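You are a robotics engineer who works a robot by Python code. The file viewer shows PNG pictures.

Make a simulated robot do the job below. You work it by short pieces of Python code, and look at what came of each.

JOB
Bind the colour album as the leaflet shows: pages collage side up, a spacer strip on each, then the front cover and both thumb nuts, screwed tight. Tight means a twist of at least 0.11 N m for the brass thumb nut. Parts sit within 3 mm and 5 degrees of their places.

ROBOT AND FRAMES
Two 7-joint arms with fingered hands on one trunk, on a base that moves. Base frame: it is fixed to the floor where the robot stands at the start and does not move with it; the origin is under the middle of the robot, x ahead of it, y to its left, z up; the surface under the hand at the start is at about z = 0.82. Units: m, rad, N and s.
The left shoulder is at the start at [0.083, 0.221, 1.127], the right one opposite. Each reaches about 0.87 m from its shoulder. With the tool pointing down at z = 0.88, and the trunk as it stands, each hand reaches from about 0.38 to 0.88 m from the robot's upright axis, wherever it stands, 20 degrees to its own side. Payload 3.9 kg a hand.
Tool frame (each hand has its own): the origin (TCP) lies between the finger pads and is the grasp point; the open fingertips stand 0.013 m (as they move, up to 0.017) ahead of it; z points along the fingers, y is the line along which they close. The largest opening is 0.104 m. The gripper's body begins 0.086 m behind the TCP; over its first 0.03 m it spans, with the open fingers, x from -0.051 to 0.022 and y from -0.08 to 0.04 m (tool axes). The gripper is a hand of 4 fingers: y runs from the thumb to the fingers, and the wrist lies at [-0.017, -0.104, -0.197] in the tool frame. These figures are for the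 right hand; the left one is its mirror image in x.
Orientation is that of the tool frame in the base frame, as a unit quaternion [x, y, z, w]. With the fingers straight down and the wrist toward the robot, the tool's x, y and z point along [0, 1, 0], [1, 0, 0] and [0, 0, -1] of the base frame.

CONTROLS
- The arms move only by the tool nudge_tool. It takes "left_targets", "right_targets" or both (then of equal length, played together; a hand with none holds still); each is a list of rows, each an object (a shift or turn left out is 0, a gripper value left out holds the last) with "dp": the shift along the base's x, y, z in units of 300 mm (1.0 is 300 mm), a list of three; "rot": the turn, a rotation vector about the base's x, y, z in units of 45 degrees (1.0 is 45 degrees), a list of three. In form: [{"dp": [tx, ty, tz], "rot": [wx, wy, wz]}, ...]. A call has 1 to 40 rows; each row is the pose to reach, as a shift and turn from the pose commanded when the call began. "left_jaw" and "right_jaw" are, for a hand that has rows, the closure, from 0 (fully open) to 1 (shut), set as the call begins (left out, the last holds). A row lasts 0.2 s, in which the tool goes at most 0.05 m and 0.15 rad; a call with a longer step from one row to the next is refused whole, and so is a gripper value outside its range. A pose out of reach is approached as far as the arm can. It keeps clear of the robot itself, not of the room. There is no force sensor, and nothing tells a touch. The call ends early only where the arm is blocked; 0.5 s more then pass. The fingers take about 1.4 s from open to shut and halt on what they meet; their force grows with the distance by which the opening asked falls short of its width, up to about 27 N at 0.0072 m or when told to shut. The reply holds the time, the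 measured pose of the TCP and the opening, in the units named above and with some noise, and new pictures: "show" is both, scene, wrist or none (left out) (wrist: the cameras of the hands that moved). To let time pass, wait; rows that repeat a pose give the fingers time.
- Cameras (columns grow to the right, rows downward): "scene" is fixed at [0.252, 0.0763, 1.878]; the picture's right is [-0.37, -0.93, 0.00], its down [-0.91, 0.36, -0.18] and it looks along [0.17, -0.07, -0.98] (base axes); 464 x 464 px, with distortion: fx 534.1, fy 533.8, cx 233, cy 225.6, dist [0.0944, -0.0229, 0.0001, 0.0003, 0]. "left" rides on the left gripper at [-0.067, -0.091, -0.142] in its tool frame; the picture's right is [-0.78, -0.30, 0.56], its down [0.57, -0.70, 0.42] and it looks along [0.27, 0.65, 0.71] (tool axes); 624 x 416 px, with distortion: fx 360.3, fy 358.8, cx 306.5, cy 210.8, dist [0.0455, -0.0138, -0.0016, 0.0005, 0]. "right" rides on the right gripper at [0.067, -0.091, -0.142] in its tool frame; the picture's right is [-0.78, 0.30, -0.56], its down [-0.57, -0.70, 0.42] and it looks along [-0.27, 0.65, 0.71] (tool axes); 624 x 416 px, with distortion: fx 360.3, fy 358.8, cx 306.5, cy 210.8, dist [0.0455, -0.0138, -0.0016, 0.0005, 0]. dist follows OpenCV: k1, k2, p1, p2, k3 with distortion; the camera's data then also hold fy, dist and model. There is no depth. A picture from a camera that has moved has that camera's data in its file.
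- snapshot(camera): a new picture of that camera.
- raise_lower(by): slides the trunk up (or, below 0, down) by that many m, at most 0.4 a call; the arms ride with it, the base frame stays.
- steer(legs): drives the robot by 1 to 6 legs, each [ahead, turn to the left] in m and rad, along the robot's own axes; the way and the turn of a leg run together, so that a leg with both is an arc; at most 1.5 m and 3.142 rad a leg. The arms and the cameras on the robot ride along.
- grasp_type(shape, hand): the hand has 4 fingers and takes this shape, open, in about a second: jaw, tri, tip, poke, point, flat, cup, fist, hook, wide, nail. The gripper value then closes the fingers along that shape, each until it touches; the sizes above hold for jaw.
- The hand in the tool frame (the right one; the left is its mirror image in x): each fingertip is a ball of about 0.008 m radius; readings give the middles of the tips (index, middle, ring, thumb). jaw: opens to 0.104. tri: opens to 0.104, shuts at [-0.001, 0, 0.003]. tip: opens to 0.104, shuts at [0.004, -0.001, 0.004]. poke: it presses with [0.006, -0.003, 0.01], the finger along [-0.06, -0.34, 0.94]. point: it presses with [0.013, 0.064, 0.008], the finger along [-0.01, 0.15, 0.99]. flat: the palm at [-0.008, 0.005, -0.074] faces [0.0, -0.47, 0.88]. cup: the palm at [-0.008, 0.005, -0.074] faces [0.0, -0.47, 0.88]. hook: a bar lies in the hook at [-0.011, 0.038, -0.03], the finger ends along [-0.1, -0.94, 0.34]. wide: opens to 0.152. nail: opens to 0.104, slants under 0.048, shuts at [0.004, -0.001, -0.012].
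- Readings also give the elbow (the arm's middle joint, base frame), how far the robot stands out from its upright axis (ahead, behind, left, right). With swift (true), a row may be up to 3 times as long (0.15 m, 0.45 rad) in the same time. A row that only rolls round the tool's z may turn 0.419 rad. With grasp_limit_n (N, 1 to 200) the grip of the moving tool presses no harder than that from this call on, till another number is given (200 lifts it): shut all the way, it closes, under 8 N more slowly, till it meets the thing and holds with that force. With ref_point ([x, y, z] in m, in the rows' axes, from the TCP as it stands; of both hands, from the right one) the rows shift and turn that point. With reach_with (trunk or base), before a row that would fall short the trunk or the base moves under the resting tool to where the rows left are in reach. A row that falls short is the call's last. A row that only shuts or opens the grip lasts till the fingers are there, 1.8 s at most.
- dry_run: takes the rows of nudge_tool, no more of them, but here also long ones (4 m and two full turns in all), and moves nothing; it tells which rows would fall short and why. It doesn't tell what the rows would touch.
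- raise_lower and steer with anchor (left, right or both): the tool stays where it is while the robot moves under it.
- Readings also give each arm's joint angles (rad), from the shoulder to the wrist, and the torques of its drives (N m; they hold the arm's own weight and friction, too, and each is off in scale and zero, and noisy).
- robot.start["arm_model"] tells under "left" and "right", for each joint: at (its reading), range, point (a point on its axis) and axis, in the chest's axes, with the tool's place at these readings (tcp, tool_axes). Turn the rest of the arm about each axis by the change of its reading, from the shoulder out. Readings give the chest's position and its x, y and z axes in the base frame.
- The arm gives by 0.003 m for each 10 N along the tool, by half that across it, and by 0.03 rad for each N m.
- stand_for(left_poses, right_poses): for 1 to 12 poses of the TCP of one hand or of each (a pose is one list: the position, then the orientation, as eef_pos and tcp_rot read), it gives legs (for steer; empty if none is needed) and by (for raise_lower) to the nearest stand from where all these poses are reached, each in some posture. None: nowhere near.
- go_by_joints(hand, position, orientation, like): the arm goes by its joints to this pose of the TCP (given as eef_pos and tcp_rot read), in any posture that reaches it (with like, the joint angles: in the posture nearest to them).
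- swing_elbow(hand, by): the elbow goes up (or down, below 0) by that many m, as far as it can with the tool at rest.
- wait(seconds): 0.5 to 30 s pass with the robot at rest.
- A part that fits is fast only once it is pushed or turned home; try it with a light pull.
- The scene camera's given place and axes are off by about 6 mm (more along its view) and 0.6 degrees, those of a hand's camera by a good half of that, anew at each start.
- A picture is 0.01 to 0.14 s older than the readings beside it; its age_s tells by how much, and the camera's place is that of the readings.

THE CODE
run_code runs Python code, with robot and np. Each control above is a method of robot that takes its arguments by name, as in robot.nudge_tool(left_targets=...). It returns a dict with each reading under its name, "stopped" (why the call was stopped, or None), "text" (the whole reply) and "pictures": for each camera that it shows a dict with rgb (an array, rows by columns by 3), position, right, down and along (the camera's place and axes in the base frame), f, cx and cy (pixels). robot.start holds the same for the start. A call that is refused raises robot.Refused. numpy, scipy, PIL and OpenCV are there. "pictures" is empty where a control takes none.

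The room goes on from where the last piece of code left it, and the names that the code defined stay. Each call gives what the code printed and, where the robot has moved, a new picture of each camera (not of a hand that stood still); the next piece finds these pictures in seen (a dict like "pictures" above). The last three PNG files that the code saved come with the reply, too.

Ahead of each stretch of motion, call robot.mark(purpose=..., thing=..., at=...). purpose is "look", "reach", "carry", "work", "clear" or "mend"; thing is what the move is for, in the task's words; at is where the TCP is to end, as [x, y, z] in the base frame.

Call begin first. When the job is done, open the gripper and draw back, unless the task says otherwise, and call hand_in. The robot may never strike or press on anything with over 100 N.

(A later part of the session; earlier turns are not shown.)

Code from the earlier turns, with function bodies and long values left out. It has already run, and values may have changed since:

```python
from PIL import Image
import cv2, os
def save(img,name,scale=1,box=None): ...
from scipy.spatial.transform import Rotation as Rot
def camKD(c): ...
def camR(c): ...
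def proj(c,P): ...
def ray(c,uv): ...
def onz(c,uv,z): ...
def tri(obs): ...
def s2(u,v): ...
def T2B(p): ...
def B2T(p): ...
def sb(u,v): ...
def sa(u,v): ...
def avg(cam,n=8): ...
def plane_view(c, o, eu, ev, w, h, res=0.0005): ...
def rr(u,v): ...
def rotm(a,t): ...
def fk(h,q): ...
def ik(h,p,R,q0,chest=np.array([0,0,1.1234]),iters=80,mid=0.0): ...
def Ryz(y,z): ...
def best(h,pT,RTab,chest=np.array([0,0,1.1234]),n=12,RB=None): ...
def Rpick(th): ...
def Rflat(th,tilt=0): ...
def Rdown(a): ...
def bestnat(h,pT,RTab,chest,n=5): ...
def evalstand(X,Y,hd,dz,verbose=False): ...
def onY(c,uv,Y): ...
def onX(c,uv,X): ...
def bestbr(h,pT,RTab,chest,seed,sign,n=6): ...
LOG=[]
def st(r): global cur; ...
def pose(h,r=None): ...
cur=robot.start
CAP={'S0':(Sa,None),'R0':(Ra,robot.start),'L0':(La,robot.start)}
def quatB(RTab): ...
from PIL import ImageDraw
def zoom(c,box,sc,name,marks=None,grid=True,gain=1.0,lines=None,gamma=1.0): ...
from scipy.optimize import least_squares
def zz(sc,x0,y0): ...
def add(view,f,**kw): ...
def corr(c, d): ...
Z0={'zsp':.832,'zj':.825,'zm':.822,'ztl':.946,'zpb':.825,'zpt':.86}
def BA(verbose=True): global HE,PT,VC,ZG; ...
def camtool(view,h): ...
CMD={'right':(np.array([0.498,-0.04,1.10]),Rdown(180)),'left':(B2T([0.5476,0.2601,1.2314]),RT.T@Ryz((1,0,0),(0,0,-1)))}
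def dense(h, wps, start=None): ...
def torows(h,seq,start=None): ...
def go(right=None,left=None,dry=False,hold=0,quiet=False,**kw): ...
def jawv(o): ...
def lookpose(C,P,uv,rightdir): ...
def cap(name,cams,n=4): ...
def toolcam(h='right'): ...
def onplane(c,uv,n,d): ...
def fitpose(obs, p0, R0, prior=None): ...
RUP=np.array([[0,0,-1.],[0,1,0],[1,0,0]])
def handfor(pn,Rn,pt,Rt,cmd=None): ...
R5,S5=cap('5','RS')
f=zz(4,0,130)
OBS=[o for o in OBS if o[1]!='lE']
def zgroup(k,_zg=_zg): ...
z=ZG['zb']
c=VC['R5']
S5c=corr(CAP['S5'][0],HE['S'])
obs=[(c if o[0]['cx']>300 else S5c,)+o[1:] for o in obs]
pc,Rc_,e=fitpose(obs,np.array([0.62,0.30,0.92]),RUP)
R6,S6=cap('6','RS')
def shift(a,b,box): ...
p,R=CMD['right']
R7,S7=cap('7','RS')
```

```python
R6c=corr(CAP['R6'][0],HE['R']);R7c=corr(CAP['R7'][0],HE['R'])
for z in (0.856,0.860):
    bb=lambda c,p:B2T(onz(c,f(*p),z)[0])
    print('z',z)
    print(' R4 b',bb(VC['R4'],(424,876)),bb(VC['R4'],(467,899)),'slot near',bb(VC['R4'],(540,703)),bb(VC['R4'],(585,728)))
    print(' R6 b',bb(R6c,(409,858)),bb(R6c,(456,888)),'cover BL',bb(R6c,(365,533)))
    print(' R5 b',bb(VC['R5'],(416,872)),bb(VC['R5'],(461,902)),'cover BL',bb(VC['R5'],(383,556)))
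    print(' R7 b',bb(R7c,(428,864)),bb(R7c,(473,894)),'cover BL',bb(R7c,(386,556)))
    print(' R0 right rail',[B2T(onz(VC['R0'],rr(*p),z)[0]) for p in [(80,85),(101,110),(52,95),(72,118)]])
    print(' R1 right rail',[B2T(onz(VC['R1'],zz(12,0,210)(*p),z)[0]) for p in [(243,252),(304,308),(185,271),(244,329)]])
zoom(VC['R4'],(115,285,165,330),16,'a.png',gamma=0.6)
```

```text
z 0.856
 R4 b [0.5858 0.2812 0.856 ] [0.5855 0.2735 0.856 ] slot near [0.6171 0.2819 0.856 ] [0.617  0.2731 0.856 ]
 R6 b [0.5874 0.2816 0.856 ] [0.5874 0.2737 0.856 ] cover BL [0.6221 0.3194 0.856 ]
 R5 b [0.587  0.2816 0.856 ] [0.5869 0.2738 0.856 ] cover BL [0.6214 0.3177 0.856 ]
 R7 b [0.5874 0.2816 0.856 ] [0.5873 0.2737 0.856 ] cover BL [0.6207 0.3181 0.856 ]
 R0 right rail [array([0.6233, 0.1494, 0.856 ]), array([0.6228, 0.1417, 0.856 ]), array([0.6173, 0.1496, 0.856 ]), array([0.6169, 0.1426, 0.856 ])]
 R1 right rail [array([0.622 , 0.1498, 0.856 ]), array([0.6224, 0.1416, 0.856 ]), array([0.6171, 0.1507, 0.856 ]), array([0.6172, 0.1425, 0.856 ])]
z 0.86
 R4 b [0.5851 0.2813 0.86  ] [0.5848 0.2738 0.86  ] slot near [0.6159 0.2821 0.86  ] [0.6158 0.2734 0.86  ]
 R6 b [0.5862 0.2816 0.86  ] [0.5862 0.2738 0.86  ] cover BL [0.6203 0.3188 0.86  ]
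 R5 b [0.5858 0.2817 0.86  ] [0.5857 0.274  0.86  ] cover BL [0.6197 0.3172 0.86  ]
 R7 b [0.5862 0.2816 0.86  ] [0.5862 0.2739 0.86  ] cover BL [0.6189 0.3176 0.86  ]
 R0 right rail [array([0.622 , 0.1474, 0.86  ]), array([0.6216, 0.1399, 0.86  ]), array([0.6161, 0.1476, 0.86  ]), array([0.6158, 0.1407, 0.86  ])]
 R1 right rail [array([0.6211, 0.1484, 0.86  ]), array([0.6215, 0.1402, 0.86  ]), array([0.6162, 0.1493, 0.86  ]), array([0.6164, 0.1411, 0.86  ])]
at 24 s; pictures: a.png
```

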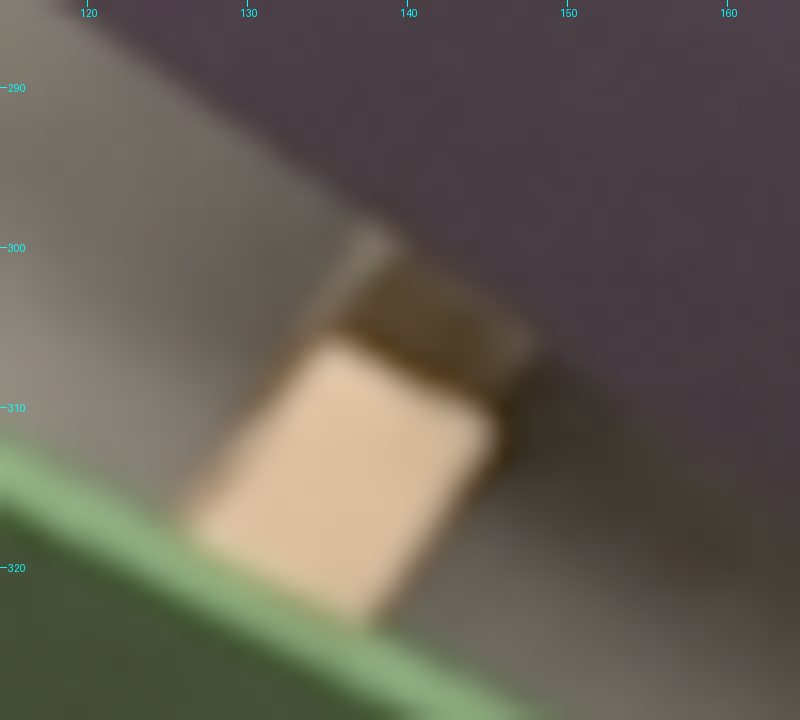

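```python
p,R=CMD['right']
go(right=[(p+[-0.0007,0,0.0],R,0.002),(p+[-0.0007,0,-0.006],R,0.003)])
print(cur['right_joint torques'])
R8=cap('8','R')
def shift(a,b,box,rad=12):
    x0,y0,x1,y1=box
    A=np.asarray(a['rgb'],np.float32);B=np.asarray(b['rgb'],np.float32)
    X0,Y0=max(x0-rad,0),max(y0-rad,0)
    m=cv2.matchTemplate(B[Y0:y1+rad,X0:x1+rad],A[y0:y1,x0:x1],cv2.TM_CCOEFF_NORMED)
    j,i=np.unravel_index(m.argmax(),m.shape); d=[i+X0-x0,j+Y0-y0]
    if 0<i<m.shape[1]-1: d[0]+=0.5*(m[j,i-1]-m[j,i+1])/(m[j,i-1]-2*m[j,i]+m[j,i+1])
    if 0<j<m.shape[0]-1: d[1]+=0.5*(m[j-1,i]-m[j+1,i])/(m[j-1,i]-2*m[j,i]+m[j+1,i])
    return round(float(m.max()),3),np.round(d,2)
for Rx in (R5,R6,R8): print(shift(R7,Rx,(200,275,260,330)),shift(R7,Rx,(150,190,185,225)))
```

```text
right 4 rows t 25.2 at [0.6183 0.2295 0.9701] err mm [0.6 0.1 1.8] mrad [-0. -2. -3.] open 0.0002 q [ 1.28  0.45 -1.48  1.46  0.59 -1.32  1.69] elbow [ 0.43 -0.13  1.21]
[14.41, 5.47, 5.47, -0.75, -1.11, -0.18, -0.1]
(0.994, array([-0.19,  0.06])) (0.976, array([-0.11,  0.18]))
(0.96, array([-1.06, -1.81])) (0.981, array([ 2.85, -2.91]))
(0.92, array([1.97, 1.34])) (0.954, array([0.31, 2.64]))
at 25 s; pictures: scene, right
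```

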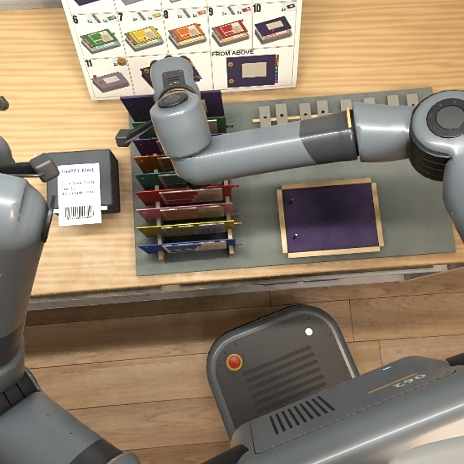

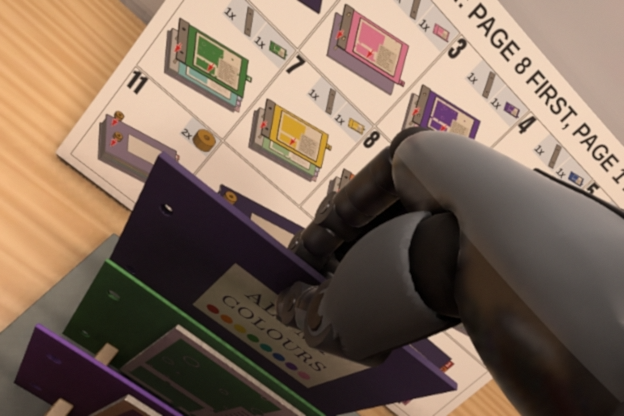

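```python
def about(pose_,pt,rv):
    Rr=Rot.from_rotvec(rv).as_matrix(); pt=np.array(pt,float); return pt+Rr@(pose_[0]-pt),Rr@pose_[1]
p,R=CMD['right']
base_=about((p+[0,0,0.006],R),(0.618,0.278,0.858),(0,0,0.009))
a_=about(base_,(0.618,0.146,0.858),(-0.035,0,0))
go(right=[(a_[0],a_[1],0.003),(a_[0]+[0,0,-0.003],a_[1],0.003),(base_[0]+[0,0,-0.008],base_[1],0.003)])
print(cur['right_joint torques'])
R9=cap('9','R')
print(shift(R7,R9,(200,275,260,330)),shift(R7,R9,(150,190,185,225)))
```

```text
right 8 rows t 27.2 at [0.6196 0.229  0.9665] err mm [ 1.5 -0.4  0.2] mrad [ 1. -3. -3.] open 0.0002 q [ 1.27  0.45 -1.48  1.45  0.58 -1.31  1.69] elbow [ 0.42 -0.14  1.21]
[16.78, 6.42, 6.8, -0.28, -1.97, -0.04, -0.04]
(0.902, array([0.16, 0.27])) (0.976, array([-0.24,  1.24]))
at 27 s; pictures: scene, right
```

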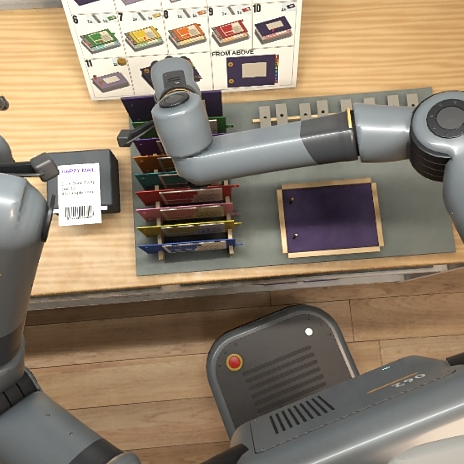

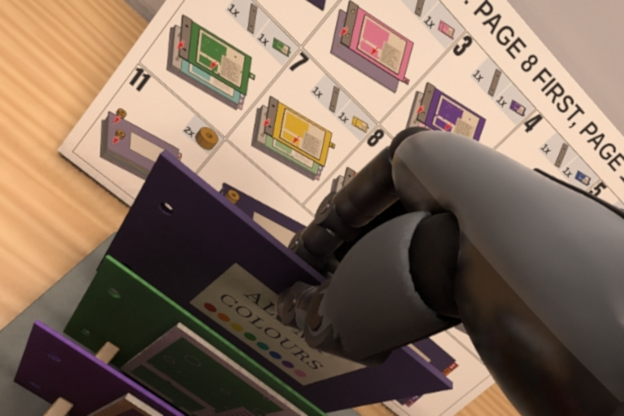

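```python
p,R=CMD['right']
robot.mark(purpose='carry',thing='front cover',at=list(T2B((p[0],p[1],0.9395))))
go(right=[((p[0],p[1],0.9395),R,0.007)])
print(cur['right_joint torques'])
p,R=CMD['right']
robot.mark(purpose='clear',thing='front cover',at=list(T2B((p[0],p[1],0.99))))
go(right=[(p,R,0.01)],right_jaw=jawv(0.013),quiet=True)
def obspose(C,roll,uv=(410,220)):
    C=np.array(C);d=np.array((0.406,0.019,0.865))-C;d/=np.linalg.norm(d)
    rd=rotm(d,np.radians(-roll))@np.array([1,0,0.])
    if rd[1]>0: rd=rotm(d,np.radians(roll))@np.array([1,0,0.])
    return lookpose(C,(0.406,0.019,0.865),uv,rd)
pL,RL=obspose((0.46,0.285,1.22),55); print(pL)
wr=[(p+[0,0,0.05],R,0.02,2),((0.50,0.10,1.0),Rpick(50),0.04),((0.4255,0.085,0.965),Rpick(30),0.03)]
wl=[(CMD['left'][0],None,0.04,2),(CMD['left'][0]+[0,0,0.001],None,0.0002),(pL,RL,0.04)]
r=go(right=wr,left=wl,dry=True)
if 'every row is in reach' in r['text']:
    robot.mark(purpose='reach',thing='pink page',at=list(T2B((0.4255,0.144,0.925))))
    go(right=wr,left=wl,left_jaw=0.95)
    R10,L10,S10=cap('10','RLS',6)
    zoom(R10,(0,0,420,416),3,'a.png',gamma=0.75)
    zoom(L10,(260,0,624,416),3,'b.png',gamma=0.75)
```

```text
right 5 rows t 28.4 at [0.6177 0.2305 0.9406] err mm [-0.3  1.1  1.1] mrad [ 1. -3. -3.] open 0.0002 q [ 1.24  0.42 -1.51  1.4   0.55 -1.27  1.7 ] elbow [ 0.42 -0.13  1.2 ]
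[16.03, 4.47, 6.53, -0.49, -1.99, 0.17, 0.05]
[0.3872 0.2041 1.0753]
18 rows: every row is in reach
left fingertips at the last pose, as now bent (base frame): [[0.458, 0.084, 1.023], [0.439, 0.097, 1.018], [0.422, 0.114, 1.015], [0.409, 0.069, 1.131]]
right fingertips at the last pose, as now bent (base frame): [[0.448, -0.041, 0.97], [0.444, -0.05, 0.953], [0.441, -0.063, 0.938], [0.417, -0.037, 0.963]]
right 18 rows t 33.7 at [0.4273 0.0849 0.9643] err mm [ 1.8 -0.1 -0.7] mrad [-3. -1. -4.] open 0.0126 q [ 0.04  1.08 -0.99  2.23 -0.67 -0.53  2.66] elbow [ 0.23 -0.42  1.12]
left 18 rows t 33.7 at [0.3859 0.2049 1.0759] err mm [-1.3  0.8  0.6] mrad [-2. -1. -2.] open 0.0059 q [ 0.52  1.   -0.4   2.17  1.73 -1.6   1.94] elbow [0.08 0.49 1.15]
at 34 s; pictures: scene, right, left, a.png, b.png
```

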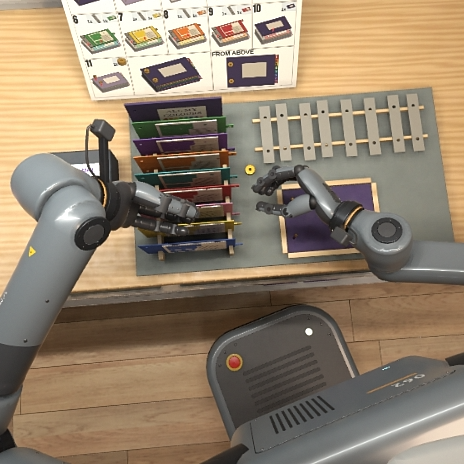

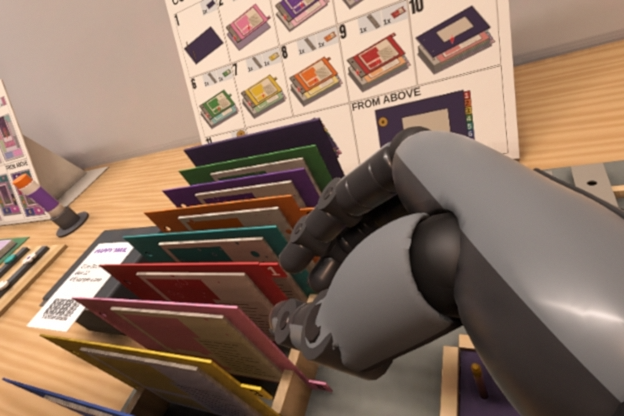

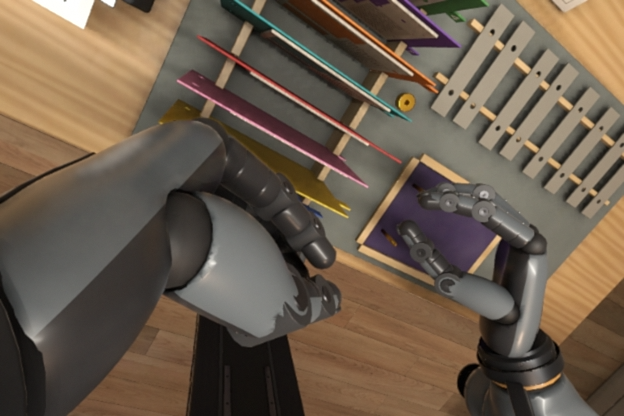

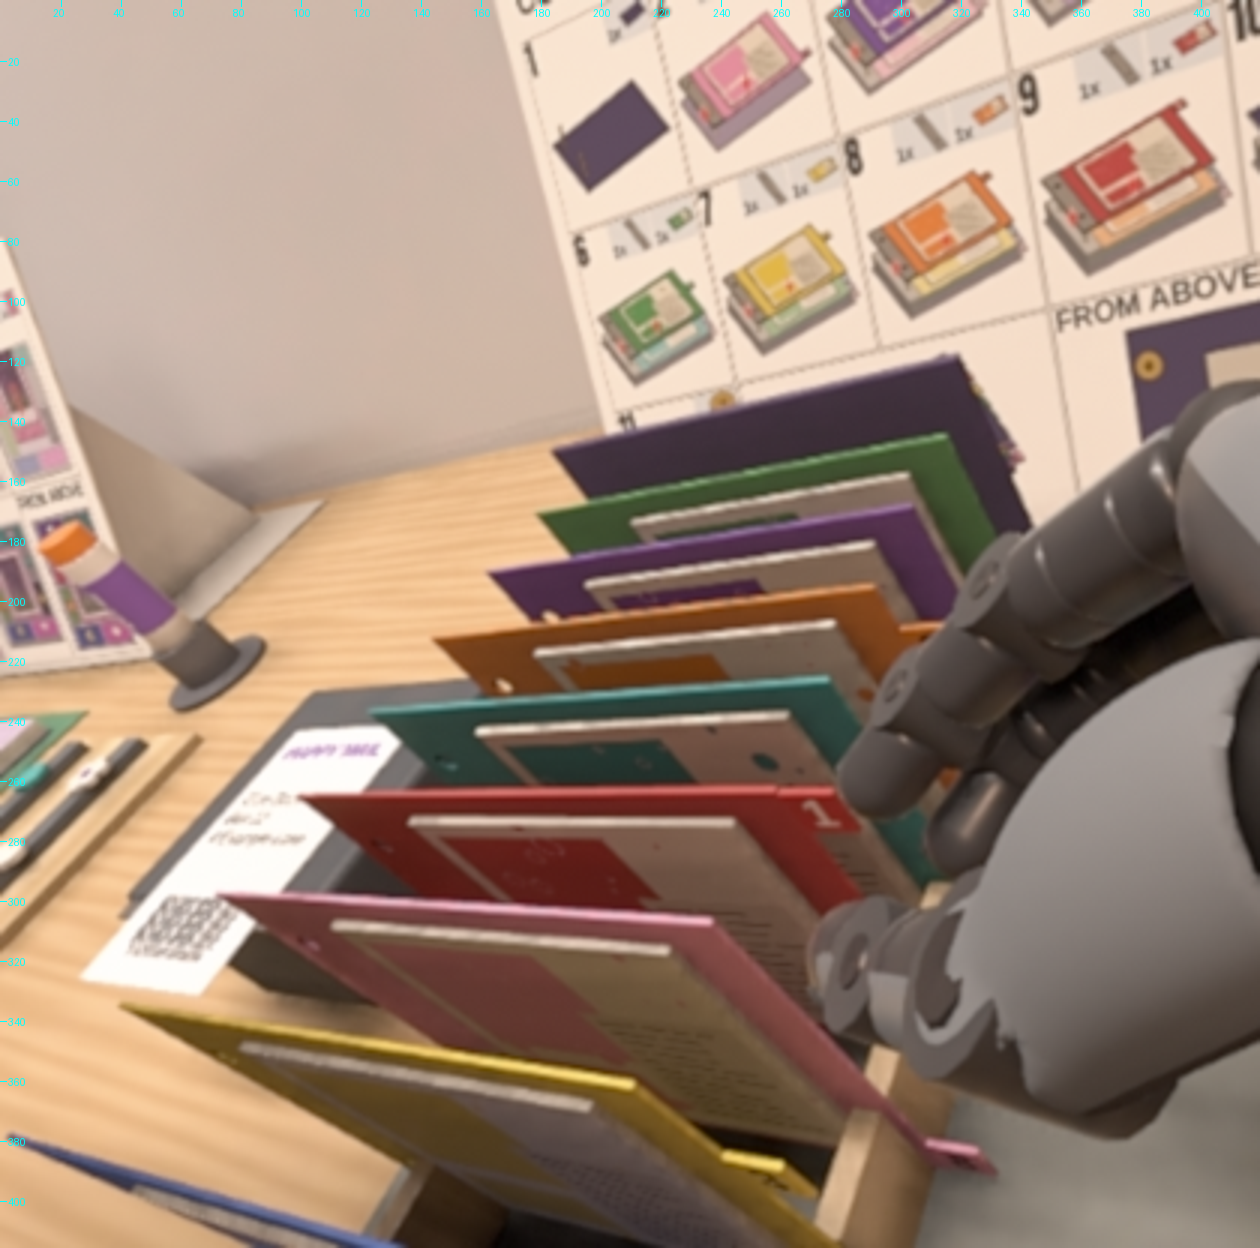

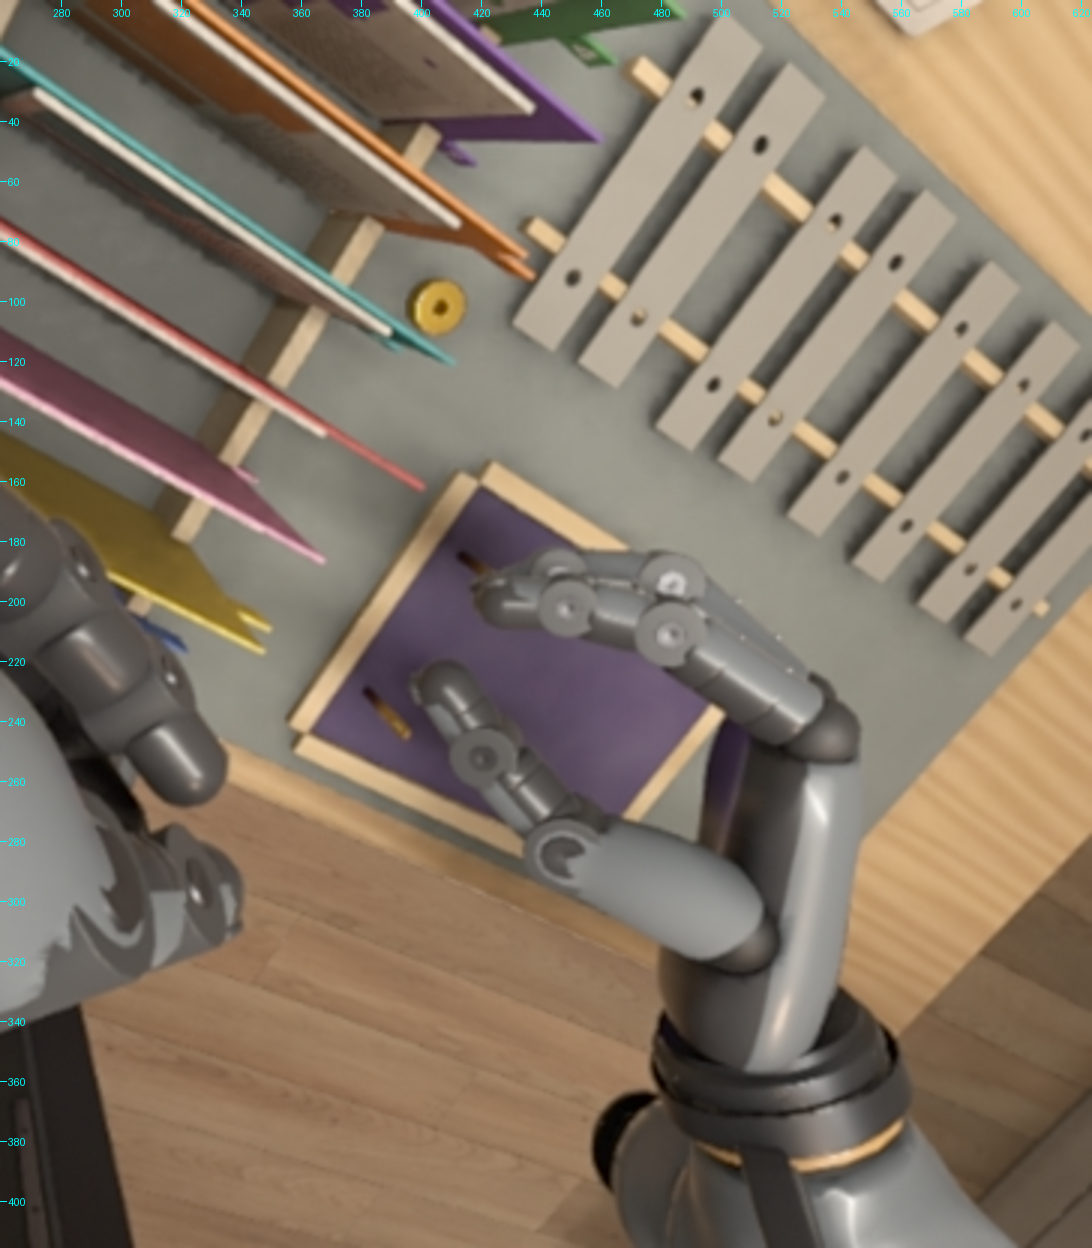

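```python
add('L10',zz(3,260,0),h1f=(697,95),h1n=(573,277),h2f=(761,145),h2n=(638,317),h3f=(835,221),h3n=(713,384),h4f=(896,262),h4n=(775,418),h5f=(961,328),h5n=(842,477),h6f=(1024,384),h6n=(907,525),h7n=(970,569),h8n=(1016,604),
  jTL=(478,486),jLf=(460,472),jFl=(492,461),jBL=(305,733),jLn=(287,720),jNl=(293,746),pNb=(369,692),pNt=(405,734),pFb=(463,556),
  tlr1=(602,140),tlr2=(528,257),tlr3=(454,363),tlr5=(324,562),tlr6=(264,653),nut1=(440,307))
add('L10',zz(1,0,0),tl4=(198,38.5))
add('R10',zz(3,0,0),tl0=(537,516),tl1=(488,574),tl2=(432,640),tl3=(369,711),tl4=(297,797),tl5=(214,896),
  tlr1=(912,509),tlr2=(877,589),tlr3=(829,683),tlr5=(711,925),tlr6=(635,1089),lA=(1149,366))
add('R10',zz(1,0,0),h1f=(591.5,183))
add('S0',zz(6,125,100),tlr1=(611,203),tlr3=(629,408),tlr5=(644,620),tlr6=(653,725))
add('S0',zz(6,240,80),nut1=(61,536))
OBS=[o for o in OBS if not(o[1]=='lBL' and o[0] in('R4','R5'))]
BA()
print({k:PT[k] for k in PT if k[:2]=='tl' or k[0] in 'pn' or k in('gBL','gC','b1','jTL','jBL','jTR','jBR')})
zoom(VC['R10'],(435,335,515,416),10,'a.png',gamma=0.7,marks=proj(VC['R10'],T2B([PT['pFt'],PT['pFb'],PT['jTL']])))
zoom(VC['L10'],(350,145,450,260),9,'b.png',gamma=0.8,marks=proj(VC['L10'],T2B([PT['pFt'],PT['pFb'],PT['pNt'],PT['pNb']])))
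```

```text
S [-0.0039 -0.0004  0.011  -0.0091 -0.0008 -0.003 ]
R [ 0.0039 -0.0037  0.0034 -0.0031 -0.0095  0.0015]
L [-0.0026  0.0033 -0.0045  0.0033 -0.0005  0.0028]
{'zsp': 0.8388, 'zj': 0.8338, 'zm': 0.8256, 'ztl': 0.9481, 'zpb': 0.8328, 'zpt': 0.8713, 'zb': 0.8651}
L0 rms 0.37 worst tl3 0.6 [ 0.0004 -0.      0.0002 -0.0001 -0.0004  0.0005]
L1 rms 0.42 worst mTL 0.9 [-0.0002  0.0008 -0.0002 -0.0001  0.      0.0001]
L10 rms 0.4 worst jNl 1.3 [-0.0002 -0.0004 -0.0001  0.0005  0.0003 -0.0001]
R0 rms 0.16 worst lBR 0.3 [ 0.0002 -0.0002 -0.0001  0.0007  0.0001  0.0006]
R1 rms 0.24 worst lD 0.5 [ 0.     -0.     -0.0005  0.0003 -0.0004  0.0006]
R10 rms 42.22 worst h1f 152.2 [-0.0002 -0.0002  0.0002 -0.0001  0.0011  0.0001]
R2 rms 0.33 worst pFt 0.6 [ 0.0028  0.0002  0.0001 -0.0001 -0.001  -0.0007]
R3 rms 0.14 worst jRf 0.2 [ 0.002  -0.0003  0.      0.0001  0.0003  0.0005]
R4 rms 0.4 worst tl0 1.1 [ 0.0003  0.0001 -0.      0.0005  0.0013 -0.0019]
R5 rms 0.29 worst tl0 0.6 [-0.      0.0005  0.0004 -0.0024 -0.0027  0.0006]
S0 rms 0.3 worst lBL 0.9 [-0. -0.  0. -0. -0. -0.]
{'b1': array([0.5844, 0.2824, 0.8651]), 'gBL': array([0.5851, 0.306 , 0.8335]), 'gC': array([0.5813, 0.2656, 0.94  ]), 'jBL': array([0.3412, 0.0355, 0.8338]), 'jBR': array([ 0.3421, -0.1416,  0.8338]), 'jTL': array([0.4679, 0.0349, 0.8338]), 'jTR': array([ 0.4686, -0.1416,  0.8338]), 'nut1': array([0.5143, 0.0949, 0.837 ]), 'pFb': array([0.4404, 0.0206, 0.8328]), 'pFt': array([0.4403, 0.0206, 0.8713]), 'pNb': array([0.3703, 0.0204, 0.8328]), 'pNt': array([0.3703, 0.0204, 0.8712]), 'tl0': array([0.5837, 0.3058, 0.9481]), 'tl1': array([0.552 , 0.3059, 0.9481]), 'tl2': array([0.5202, 0.306 , 0.9482]), 'tl3': array([0.4879, 0.3061, 0.9482]), 'tl4': array([0.4559, 0.3058, 0.9483]), 'tl5': array([0.4239, 0.3061,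 0.9482]), 'tlr1': array([0.5521, 0.1374, 0.9481]), 'tlr2': array([0.5203, 0.1364, 0.9481]), 'tlr3': array([0.4882, 0.1372, 0.948 ]), 'tlr5': array([0.4241, 0.137 , 0.9482]), 'tlr6': array([0.3923, 0.1365, 0.9481])}
at 34 s; pictures: a.png, b.png
```

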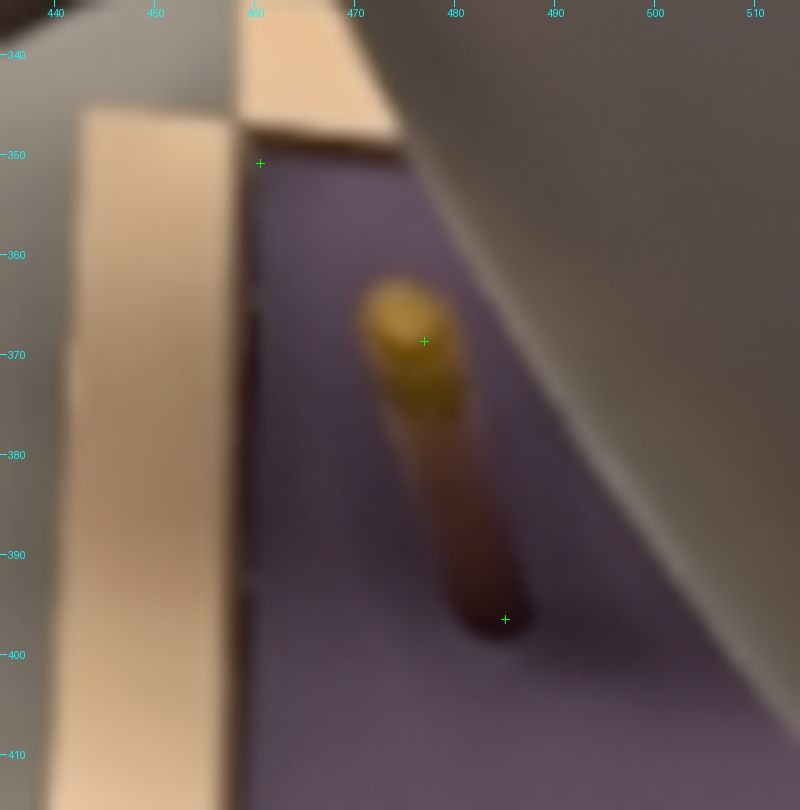

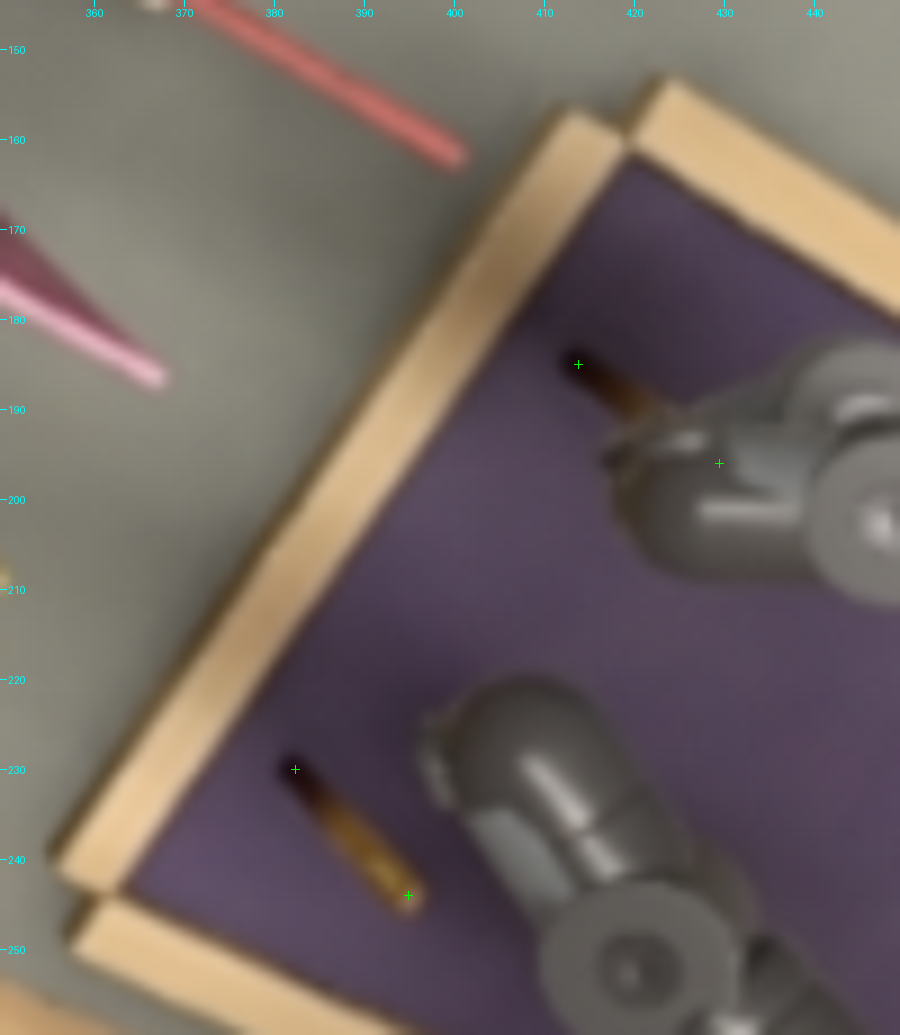

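```python
OBS=[o for o in OBS if not(o[1]=='h1f' and o[0]=='R10') and not (o[0]=='L10' and o[1] in('jTL','jLf','jFl','jBL','jLn','jNl','pNb','pNt','pFb'))]
add('R10',zz(10,435,335),jTL=(236,123),jLf=(80,107),pFt=(402,312),pFb=(494,607))
add('L10',zz(9,350,145),jTL=(628,146),jLf=(571,108),jFl=(672,76),jBL=(107,893),jLn=(54,867),jNl=(70,943),pNb=(294,770),pNt=(408,895),pFb=(578,364))
import inspect
def BA(verbose=True):
    global HE,PT,VC,ZG
    views=sorted({o[0] for o in OBS}); names=sorted({o[1] for o in OBS}); zs=list(Z0)
    x0=[np.r_[HE['S'],HE['R'],HE['L']],np.zeros(6*len(views)),[ZG.get(z,Z0[z]) for z in zs]]
    for k in names:
        ob=[(corr(CAP[v][0],HE[v[0]]),uv) for v,n,uv in OBS if n==k]; g=zgroup(k)
        x0.append(B2T(onz(ob[0][0],ob[0][1],ZG.get(g,Z0[g]))[0]) if g else B2T(tri(ob)[0]))
    x0=np.concatenate(x0); nv=len(views)
    idx={v:([names.index(n) for vv,n,uv in OBS if vv==v],np.array([uv for vv,n,uv in OBS if vv==v])) for v in views}
    zi=[i for i,k in enumerate(names) if zgroup(k)]; zk=[zs.index(zgroup(names[i])) for i in zi]
    def unpack(x):
        he={'S':x[0:6],'R':x[6:12],'L':x[12:18]}; dv=x[18:18+6*nv].reshape(-1,6); z=x[18+6*nv:18+6*nv+len(zs)]; p=x[18+6*nv+len(zs):].reshape(-1,3)
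        return he,dv,z,p
    def res(x,split=False):
        he,dv,z,p=unpack(x); out=[];rv={}
        for i,v in enumerate(views):
            c=corr(corr(CAP[v][0],dv[i]),he[v[0]]); e=proj(c,T2B(p[idx[v][0]]))-idx[v][1]; rv[v]=(c,e)
            e=e.ravel()/0.35; out.append(np.sign(e)*np.sqrt(2*(np.sqrt(1+e*e)-1)+1e-18))
            out.append(dv[i]/(np.array([.0007]*3+[.0017]*3) if v[0]!='S' else 1e-5))
        out.append(he['S']/np.array([.005,.005,.009,.008,.008,.008]))
        for h in 'RL': out.append(he[h]/np.array([.003,.003,.005]+[.005]*3))
        out.append((p[zi,2]-z[zk])/0.0002)
        for a in 'NF': out.append((p[names.index(f'p{a}b')]-p[names.index(f'p{a}t')])[:2]/0.0002)
        return rv if split else np.concatenate(out)
    s=least_squares(res,x0,x_scale=0.001,max_nfev=60,diff_step=None)
    he,dv,z,p=unpack(s.x); HE=he; PT=dict(zip(names,p)); ZG=dict(zip(zs,z)); rv=res(s.x,True); VC={v:rv[v][0] for v in views}
    if verbose:
        print('cost',s.cost,s.nfev,s.status)
        for h in he: print(h,he[h])
        print({k:round(float(v),4) for k,v in ZG.items()})
        for i,v in enumerate(views):
            e=rv[v][1]; n=np.linalg.norm(e,axis=1); print(v,'rms',round(np.sqrt((n**2).mean()),2),'worst',names[idx[v][0][n.argmax()]],round(n.max(),1),dv[i])
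BA()
print({k:PT[k] for k in PT if k[:2]=='tl' or k[0] in 'pnh' or k in('gBL','gC','b1','jTL','jBL','jTR','jBR')})
```

```text
cost 77.53841659529536 15 2
S [-0.0031  0.0023  0.0111 -0.0059 -0.001  -0.003 ]
R [ 0.0047 -0.0035  0.0027 -0.0025 -0.0074  0.0015]
L [-0.0023  0.0039 -0.0048  0.0052 -0.0002  0.0022]
{'zsp': 0.8388, 'zj': 0.8342, 'zm': 0.8262, 'ztl': 0.9477, 'zpb': 0.8323, 'zpt': 0.8719, 'zb': 0.8647}
L0 rms 0.36 worst tl3 0.7 [ 0.0004 -0.0001  0.0003  0.0004 -0.0006 -0.    ]
L1 rms 0.44 worst mTL 1.1 [-0.0004  0.0006 -0.0005 -0.0001 -0.0002 -0.0001]
L10 rms 0.34 worst tl4 1.4 [-0.0001 -0.0003  0.0001  0.0003  0.0007  0.0004]
R0 rms 0.16 worst lBR 0.3 [ 0.     -0.0002  0.0003  0.0004 -0.0002  0.0004]
R1 rms 0.21 worst lD 0.4 [-0.0002 -0.     -0.0005  0.0001 -0.0009  0.0005]
R10 rms 0.42 worst tl3 1.0 [-0.0002 -0.0002 -0.0002  0.      0.0007  0.0001]
R2 rms 0.32 worst pNt 0.8 [ 0.0001  0.0002 -0.0002 -0.0001 -0.0001 -0.0009]
R3 rms 0.13 worst jRf 0.2 [ 0.0001 -0.0003 -0.0001  0.0001  0.0002  0.0007]
R4 rms 0.42 worst tl0 1.1 [ 0.0005 -0.0002  0.0002  0.0007  0.0013 -0.0014]
R5 rms 0.33 worst tl0 0.7 [-0.0001  0.0005  0.0006 -0.0016 -0.0018  0.0008]
S0 rms 0.29 worst lBL 0.9 [-0.  0.  0. -0. -0. -0.]
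{'b1': array([0.5852, 0.2816, 0.8647]), 'gBL': array([0.5859, 0.3052, 0.8337]), 'gC': array([0.5819, 0.2648, 0.9399]), 'h1f': array([0.6198, 0.0554, 0.8388]), 'h1n': array([0.5495, 0.0553, 0.8388]), 'h2f': array([0.6217, 0.0214, 0.8388]), 'h2n': array([0.552 , 0.0214, 0.8388]), 'h3f': array([ 0.6191, -0.0264,  0.8388]), 'h3n': array([ 0.549 , -0.0264,  0.8388]), 'h4f': array([ 0.6226, -0.0619,  0.8388]), 'h4n': array([ 0.5525, -0.0617,  0.8388]), 'h5f': array([ 0.6203, -0.1098,  0.8388]), 'h5n': array([ 0.5499, -0.11  ,  0.8388]), 'h6f': array([ 0.6199, -0.1566,  0.8388]), 'h6n': array([ 0.5497, -0.1568,  0.8388]), 'h7f': array([ 0.6211, -0.2042,  0.8388]), 'h7n': array([ 0.5507, -0.2044,  0.8388]), 'h8f': array([ 0.6205, -0.2422,  0.8388]), 'h8n': array([ 0.5502, -0.2423,  0.8388]), 'jBL': array([0.3419, 0.035 , 0.8342]), 'jBR': array([ 0.3428, -0.1423,  0.8342]), 'jTL': array([0.4698, 0.0348, 0.8343]), 'jTR': array([ 0.4693, -0.1423,  0.8342]), 'nut1': array([0.5149, 0.0942, 0.837 ]), 'pFb': array([0.441 , 0.0198, 0.8322]), 'pFt': array([0.441, 0.02 , 0.872]), 'pNb': array([0.3709, 0.02  , 0.8323]), 'pNt': array([0.371 , 0.02  , 0.8718]), 'tl0': array([0.5845, 0.3053, 0.9476]), 'tl1': array([0.5526, 0.3054, 0.9477]), 'tl2': array([0.5207, 0.3055, 0.9477]), 'tl3': array([0.4884, 0.3056, 0.9477]), 'tl4': array([0.4562, 0.3054, 0.9478]), 'tl5': array([0.4241, 0.3057, 0.9477]), 'tlr1': array([0.5527, 0.1365, 0.9476]), 'tlr2': array([0.5208, 0.1355, 0.9476]), 'tlr3': array([0.4886, 0.1363, 0.9476]), 'tlr5': array([0.4242, 0.1362, 0.9477]), 'tlr6': array([0.3922, 0.1357, 0.9476])}
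at 34 s; pictures: none, as the robot has not moved
```

```python
fl=zz(3,260,0);fr=zz(3,0,0)
ph,Rh=pose('right',CAP['R10'][1])
print(cur['right_fingertips'])
for nm,a,b in [('iDIP',(568,608),(895,686)),('iPIP',(672,634),(982,578)),('tIP',(482,757),(848,968)),('tMCP',(560,857),(937,1000)),('itip',(502,603),(877,778))]:
    X,e=tri([(VC['L10'],fl(*a)),(VC['R10'],fr(*b))]); print(nm,Rh.T@(B2T(X)-ph),e)
def tool2tab(P,ph=None,Rh=None):
    if ph is None: ph,Rh=pose('right')
    return ph+np.atleast_2d(P)@Rh.T
# side view of the hand, rectified onto the tool plane x=0.008
U,V=np.meshgrid(np.arange(0.02,-0.16,-0.0002),np.arange(0.06,-0.10,-0.0002))
Pt=np.stack([np.full(U.size,0.006),V.ravel(),U.ravel()],1)
uv=proj(VC['L10'],T2B(tool2tab(Pt,ph,Rh))).reshape(U.shape+(2,)).astype(np.float32)
im=Image.fromarray(np.clip(255*(cv2.remap(VC['L10']['rgb'].astype(np.float32),uv[...,0],uv[...,1],cv2.INTER_CUBIC).clip(0,255)/255)**.75,0,255).astype(np.uint8))
d=ImageDraw.Draw(im)
for z in np.arange(0.02,-0.16,-0.02): x=(0.02-z)/0.0002; d.line([(x,0),(x,800)],fill=(0,255,255)); d.text((x+2,2),'%.0f'%(z*1e3))
for y in np.arange(0.06,-0.10,-0.02): x=(0.06-y)/0.0002; d.line([(0,x),(900,x)],fill=(0,255,255)); d.text((2,x+2),'%.0f'%(y*1e3))
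im.save('a.png')
c=VC['R10']
print('collage TR',onX(c,fr(670,955),0.4222),'TL',onX(c,fr(331,930),0.4222),'pink tab',onX(c,fr(927,1143),0.426),onX(c,fr(974,1150),0.426),onX(c,fr(1000,1177),0.426),'hole',onX(c,fr(308,941),0.4245))
print('yellow tab',onX(c,fr(722,1155),0.3927),onX(c,fr(781,1165),0.3927),onX(c,fr(818,1197),0.3927))
```

```text
[[0.0081, 0.0148, 0.0042], [-0.0105, 0.0132, 0.0033], [-0.0315, 0.0134, 0.0002], [0.0, -0.0165, 0.003]]
iDIP [ 0.0183  0.0222 -0.0087] [array([-0.1,  0. ]), array([ 0.1, -0.1])]
iPIP [ 0.0209  0.0303 -0.033 ] [array([-0.4,  0.1]), array([ 0.3, -0.5])]
tIP [ 0.0108 -0.0265 -0.0154] [array([-0.7,  0.4]), array([ 1. , -1.4])]
tMCP [ 0.0139 -0.0383 -0.0477] [array([-1.4,  0.7]), array([ 2.3, -3.6])]
itip [0.0098 0.0138 0.0048] [array([ 0.2, -0.1]), array([-0.1,  0.2])]
collage TR [0.4222 0.1521 0.9383] TL [0.4222 0.2656 0.9374] pink tab [0.426  0.1348 0.8464] [0.426  0.1215 0.8472] [0.426  0.1205 0.8319] hole [0.4245 0.2919 0.9257]
yellow tab [0.3927 0.1345 0.9197] [0.3927 0.1203 0.9206] [0.3927 0.12   0.9064]
at 34 s; pictures: a.png
```

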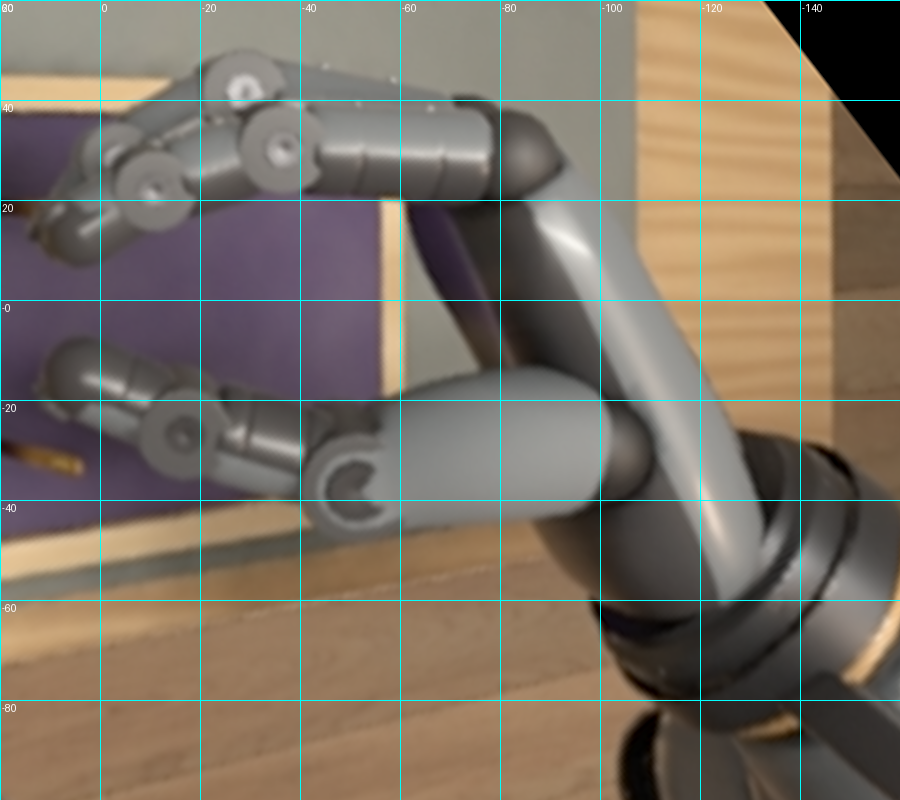

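```python
FING={'i':[(0.008,0.0148,0.004,.008),(0.009,0.0222,-0.009,.0085),(0.011,0.0303,-0.033,.009),(0.012,0.029,-0.083,.011)],
'm':[(-0.0105,0.0132,0.0033,.008),(-0.0105,0.026,-0.008,.0085),(-0.011,0.039,-0.032,.009),(-0.011,0.031,-0.082,.011)],
'r':[(-0.0315,0.0134,0.0002,.008),(-0.032,0.023,-0.012,.0085),(-0.033,0.031,-0.036,.009),(-0.035,0.027,-0.085,.011)],
't':[(0,-0.0165,0.003,.008),(0.001,-0.0265,-0.0155,.009),(0.003,-0.038,-0.049,.0105),(0.005,-0.028,-0.095,.015)]}
def spheres(o):
    out=[];lab=[]
    for k,L in FING.items():
        L=np.array(L);L[:,1]+=np.array([1,.9,.7,0])*(o-0.0126)/2*(-1 if k=='t' else 1)
        for a,b in zip(L[:-1],L[1:]):
            for s in np.linspace(0,1,7): out.append(a+(b-a)*s);lab.append(k)
    return np.array(out),np.array(lab)
def boxdist(P,lo,hi):
    d=np.maximum(np.array(lo)-P,P-np.array(hi)); return np.linalg.norm(np.maximum(d,0),axis=1)+np.minimum(d.max(1),0)
ZT=0.9477
RACK={'blue':(0.3602,6),'yellow':(0.3922,3),'pink':(0.4242,8),'red':(0.4562,1),'teal':(0.4885,5),'orange':(0.5207,2),'purple':(0.5526,7),'green':(0.5845,4),'cover':(0.6165,0)}
def rackboxes(n):
    X,k=RACK[n]
    if k==0: return [((X,0.141,0.826),(X+.004,0.317,0.953))]
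    return [((X,0.136,0.826),(X+.002,0.306,ZT)),((X-.0025,0.152,0.836),(X,0.266,ZT-.01)),((X,0.1205,ZT-.0146*k),(X+.0025,0.136,ZT-.0146*(k-1)))]
def clear(p,R,o,boxes):
    S,lab=spheres(o);P=p+S[:,:3]@R.T; best=(1,'')
    for lo,hi in boxes:
        d=boxdist(P,lo,hi)-S[:,3]; i=d.argmin()
        if d[i]<best[0]: best=(d[i],lab[i])
    return best
def Rgrip(th,lean): return Rpick(th)@Rot.from_euler('x',-np.radians(lean)).as_matrix()
print(Rgrip(30,6)[:,2])
order=['pink','purple','blue','teal','green','yellow','orange','red']
for i,n in enumerate(order[:5]):
    others=sum([rackboxes(m) for m in order[i+1:]+['cover']],[]); X=RACK[n][0]+0.001
    out=[]
    for dz in (0.016,0.022,0.03):
      for lean in (0,5,10):
        R=Rgrip(30,lean);p=np.array([X,0.143,ZT-dz])
        a=min([clear(p-R[:,2]*s,R,0.009,others) for s in (0,0.005,0.01,0.02)])
        b=min([clear(p+[0,0,s],R,0.0,others) for s in (0.005,0.01,0.02,0.03)])
        out.append('%d/%d:%.1f%s,%.1f%s'%(dz*1e3,lean,a[0]*1e3,a[1],b[0]*1e3,b[1]))
    print(n,out)
```

```text
[ 0.1045  0.8613 -0.4973]
pink ['16/0:-8.0m,-5.2m', '16/5:-5.7m,-2.9m', '16/10:-4.7t,-0.9t', '22/0:-5.1i,-5.2m', '22/5:-2.7t,-2.9m', '22/10:-4.7t,-0.9t', '30/0:-7.0i,-5.2m', '30/5:-3.4i,-2.9m', '30/10:-4.7t,-0.9t']
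purple ['16/0:-0.6i,2.7t', '16/5:-2.8t,0.8t', '16/10:-4.8t,-1.0t', '22/0:-3.7t,2.4t', '22/5:-5.7t,0.8t', '22/10:-7.4t,-1.0t', '30/0:-7.9t,-2.6t', '30/5:-10.1t,-5.0t', '30/10:-9.9t,-7.2t']
blue ['16/0:-0.5i,3.4m', '16/5:1.7m,4.8m', '16/10:3.3i,6.3m', '22/0:-2.6m,3.0i', '22/5:-1.0m,4.8m', '22/10:0.7m,6.3m', '30/0:-8.6m,-2.7m', '30/5:-5.5m,-0.4m', '30/10:-3.2m,1.7m']
teal ['16/0:-8.5m,-3.1m', '16/5:-9.7t,-5.1t', '16/10:-9.9t,-7.5t', '22/0:-8.5m,-5.0m', '22/5:-9.7t,-7.3t', '22/10:-9.9t,-9.8t', '30/0:-8.5m,-5.0m', '30/5:-7.7t,-7.3t', '30/10:-8.4t,-9.8t']
green ['16/0:1.5i,5.1i', '16/5:3.1i,6.7i', '16/10:4.5i,8.2i', '22/0:1.5i,5.1i', '22/5:3.1i,6.7i', '22/10:4.5i,8.2i', '30/0:1.5i,5.1i', '30/5:3.1i,6.7i', '30/10:4.5i,8.2i']
at 34 s; pictures: none, as the robot has not moved
```

```python
RAIL=[((0.34,0.142,0.826),(0.64,0.150,0.864))]
for i,n in enumerate(order[:5]):
    others=sum([rackboxes(m) for m in order[i+1:]+['cover']],[])+RAIL; X=RACK[n][0]+0.001
    out=[]
    for th in (20,30,40):
     for dz in (0.010,0.014,0.018,0.022,0.03,0.04,0.046,0.052):
      for lean in (-4,0,4,8):
        R=Rgrip(th,lean);p=np.array([X,0.143,ZT-dz])
        a=min([clear(p-R[:,2]*s,R,0.008,others) for s in (0,0.005,0.01,0.02)])
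        b=min([clear(p+[0,0,s],R,-0.003,others) for s in (0.005,0.01,0.02,0.03)])
        out.append((min(a[0],b[0]+0.001),'%d/%d/%d:%.1f%s,%.1f%s'%(th,dz*1e3,lean,a[0]*1e3,a[1],b[0]*1e3,b[1])))
    out.sort(reverse=True); print(n,[o[1] for o in out[:9]])
```

```text
pink ['20/18/4:-2.2m,-2.3m', '20/30/4:-2.4i,-2.3m', '20/22/4:-2.4i,-2.3m', '30/22/4:-2.5i,-2.3m', '20/22/8:-2.9t,-0.3m', '20/18/8:-2.9t,-0.3m', '20/30/8:-3.1t,-0.3m', '20/14/8:-3.5m,-0.3m', '30/30/8:-3.5t,-0.3m']
purple ['30/14/0:-0.2t,3.9t', '30/10/0:-0.2t,4.3m', '20/14/0:-0.4m,3.8m', '20/10/0:-0.4m,3.8m', '40/10/-4:-0.6m,3.1m', '30/10/-4:-1.0m,2.8m', '30/18/0:-1.1t,3.9t', '40/14/-4:-1.1i,3.1m', '20/14/4:-1.2t,3.0t']
blue ['40/10/8:3.4m,7.0m', '40/14/8:3.4i,7.0m', '30/14/8:3.1m,6.7m', '30/10/8:3.1m,6.7m', '30/18/8:2.9m,6.7m', '20/14/8:2.6m,6.3m', '20/10/8:2.6m,6.3m', '40/18/8:2.4i,7.0m', '40/22/8:2.1m,6.8i']
teal ['40/10/0:-2.9t,3.7t', '20/52/4:-1.9i,-4.3t', '20/46/4:-2.3i,-4.3t', '20/40/4:-2.3i,-4.3t', '40/10/-4:-3.4m,3.4m', '20/52/0:-3.9i,-4.3m', '20/30/4:-4.4m,-4.3t', '30/10/0:-4.6t,2.1t', '20/30/0:-4.7m,-4.3m']
green ['20/46/8:5.2i,8.8r', '20/40/8:5.2i,9.1m', '20/30/8:5.2i,9.1m', '20/22/8:5.2i,9.1m', '20/18/8:5.2i,9.1m', '20/14/8:5.2i,9.1m', '20/10/8:5.2i,9.1m', '30/52/8:4.3i,8.9i', '30/46/8:4.3i,8.9i']
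at 34 s; pictures: none, as the robot has not moved
```

```python
R=Rgrip(30,5);pg=np.array([0.4262,0.1432,ZT-0.020])
robot.mark(purpose='reach',thing='pink page',at=list(T2B(pg)))
go(right=[(pg-R[:,2]*0.024,R,0.015)],right_jaw=jawv(0.008))
print(cur['right_fingertips'])
La_=cap('11','L')
zoom(La_,(300,120,440,250),7,'a.png',gamma=0.8,marks=proj(La_,T2B(tool2tab(cur['right_fingertips']))))
e=pose('right')[0]-CMD['right'][0]
if abs(e[0])<0.0016:
    go(right=[(pg,R,0.008)])
    R12,L12=cap('12','RL')
    zoom(L12,(300,120,440,250),7,'b.png',gamma=0.8,marks=proj(L12,T2B(tool2tab(cur['right_fingertips']))))
    zoom(R12,(150,170,400,416),4,'c.png',gamma=0.75)
```

```text
right 5 rows t 35.2 at [0.4247 0.1219 0.9396] err mm [ 0.6 -0.6 -0.1] mrad [-1.  2.  1.] open 0.006 q [ 0.01  0.83 -1.02  2.1  -0.78 -0.62  2.59] elbow [ 0.21 -0.37  1.06]
[[0.0081, 0.0123, 0.0042], [-0.011, 0.0111, 0.0045], [-0.0298, 0.0118, 0.0], [0.0001, -0.0127, 0.0028]]
right 5 rows t 36.4 at [0.4257 0.143  0.9273] err mm [-0.5 -0.2 -0.4] mrad [-1. -1.  0.] open 0.006 q [ 0.04  0.75 -1.04  2.02 -0.79 -0.62  2.57] elbow [ 0.21 -0.36  1.04]
at 36 s; pictures: scene, right, a.png, b.png, c.png
```

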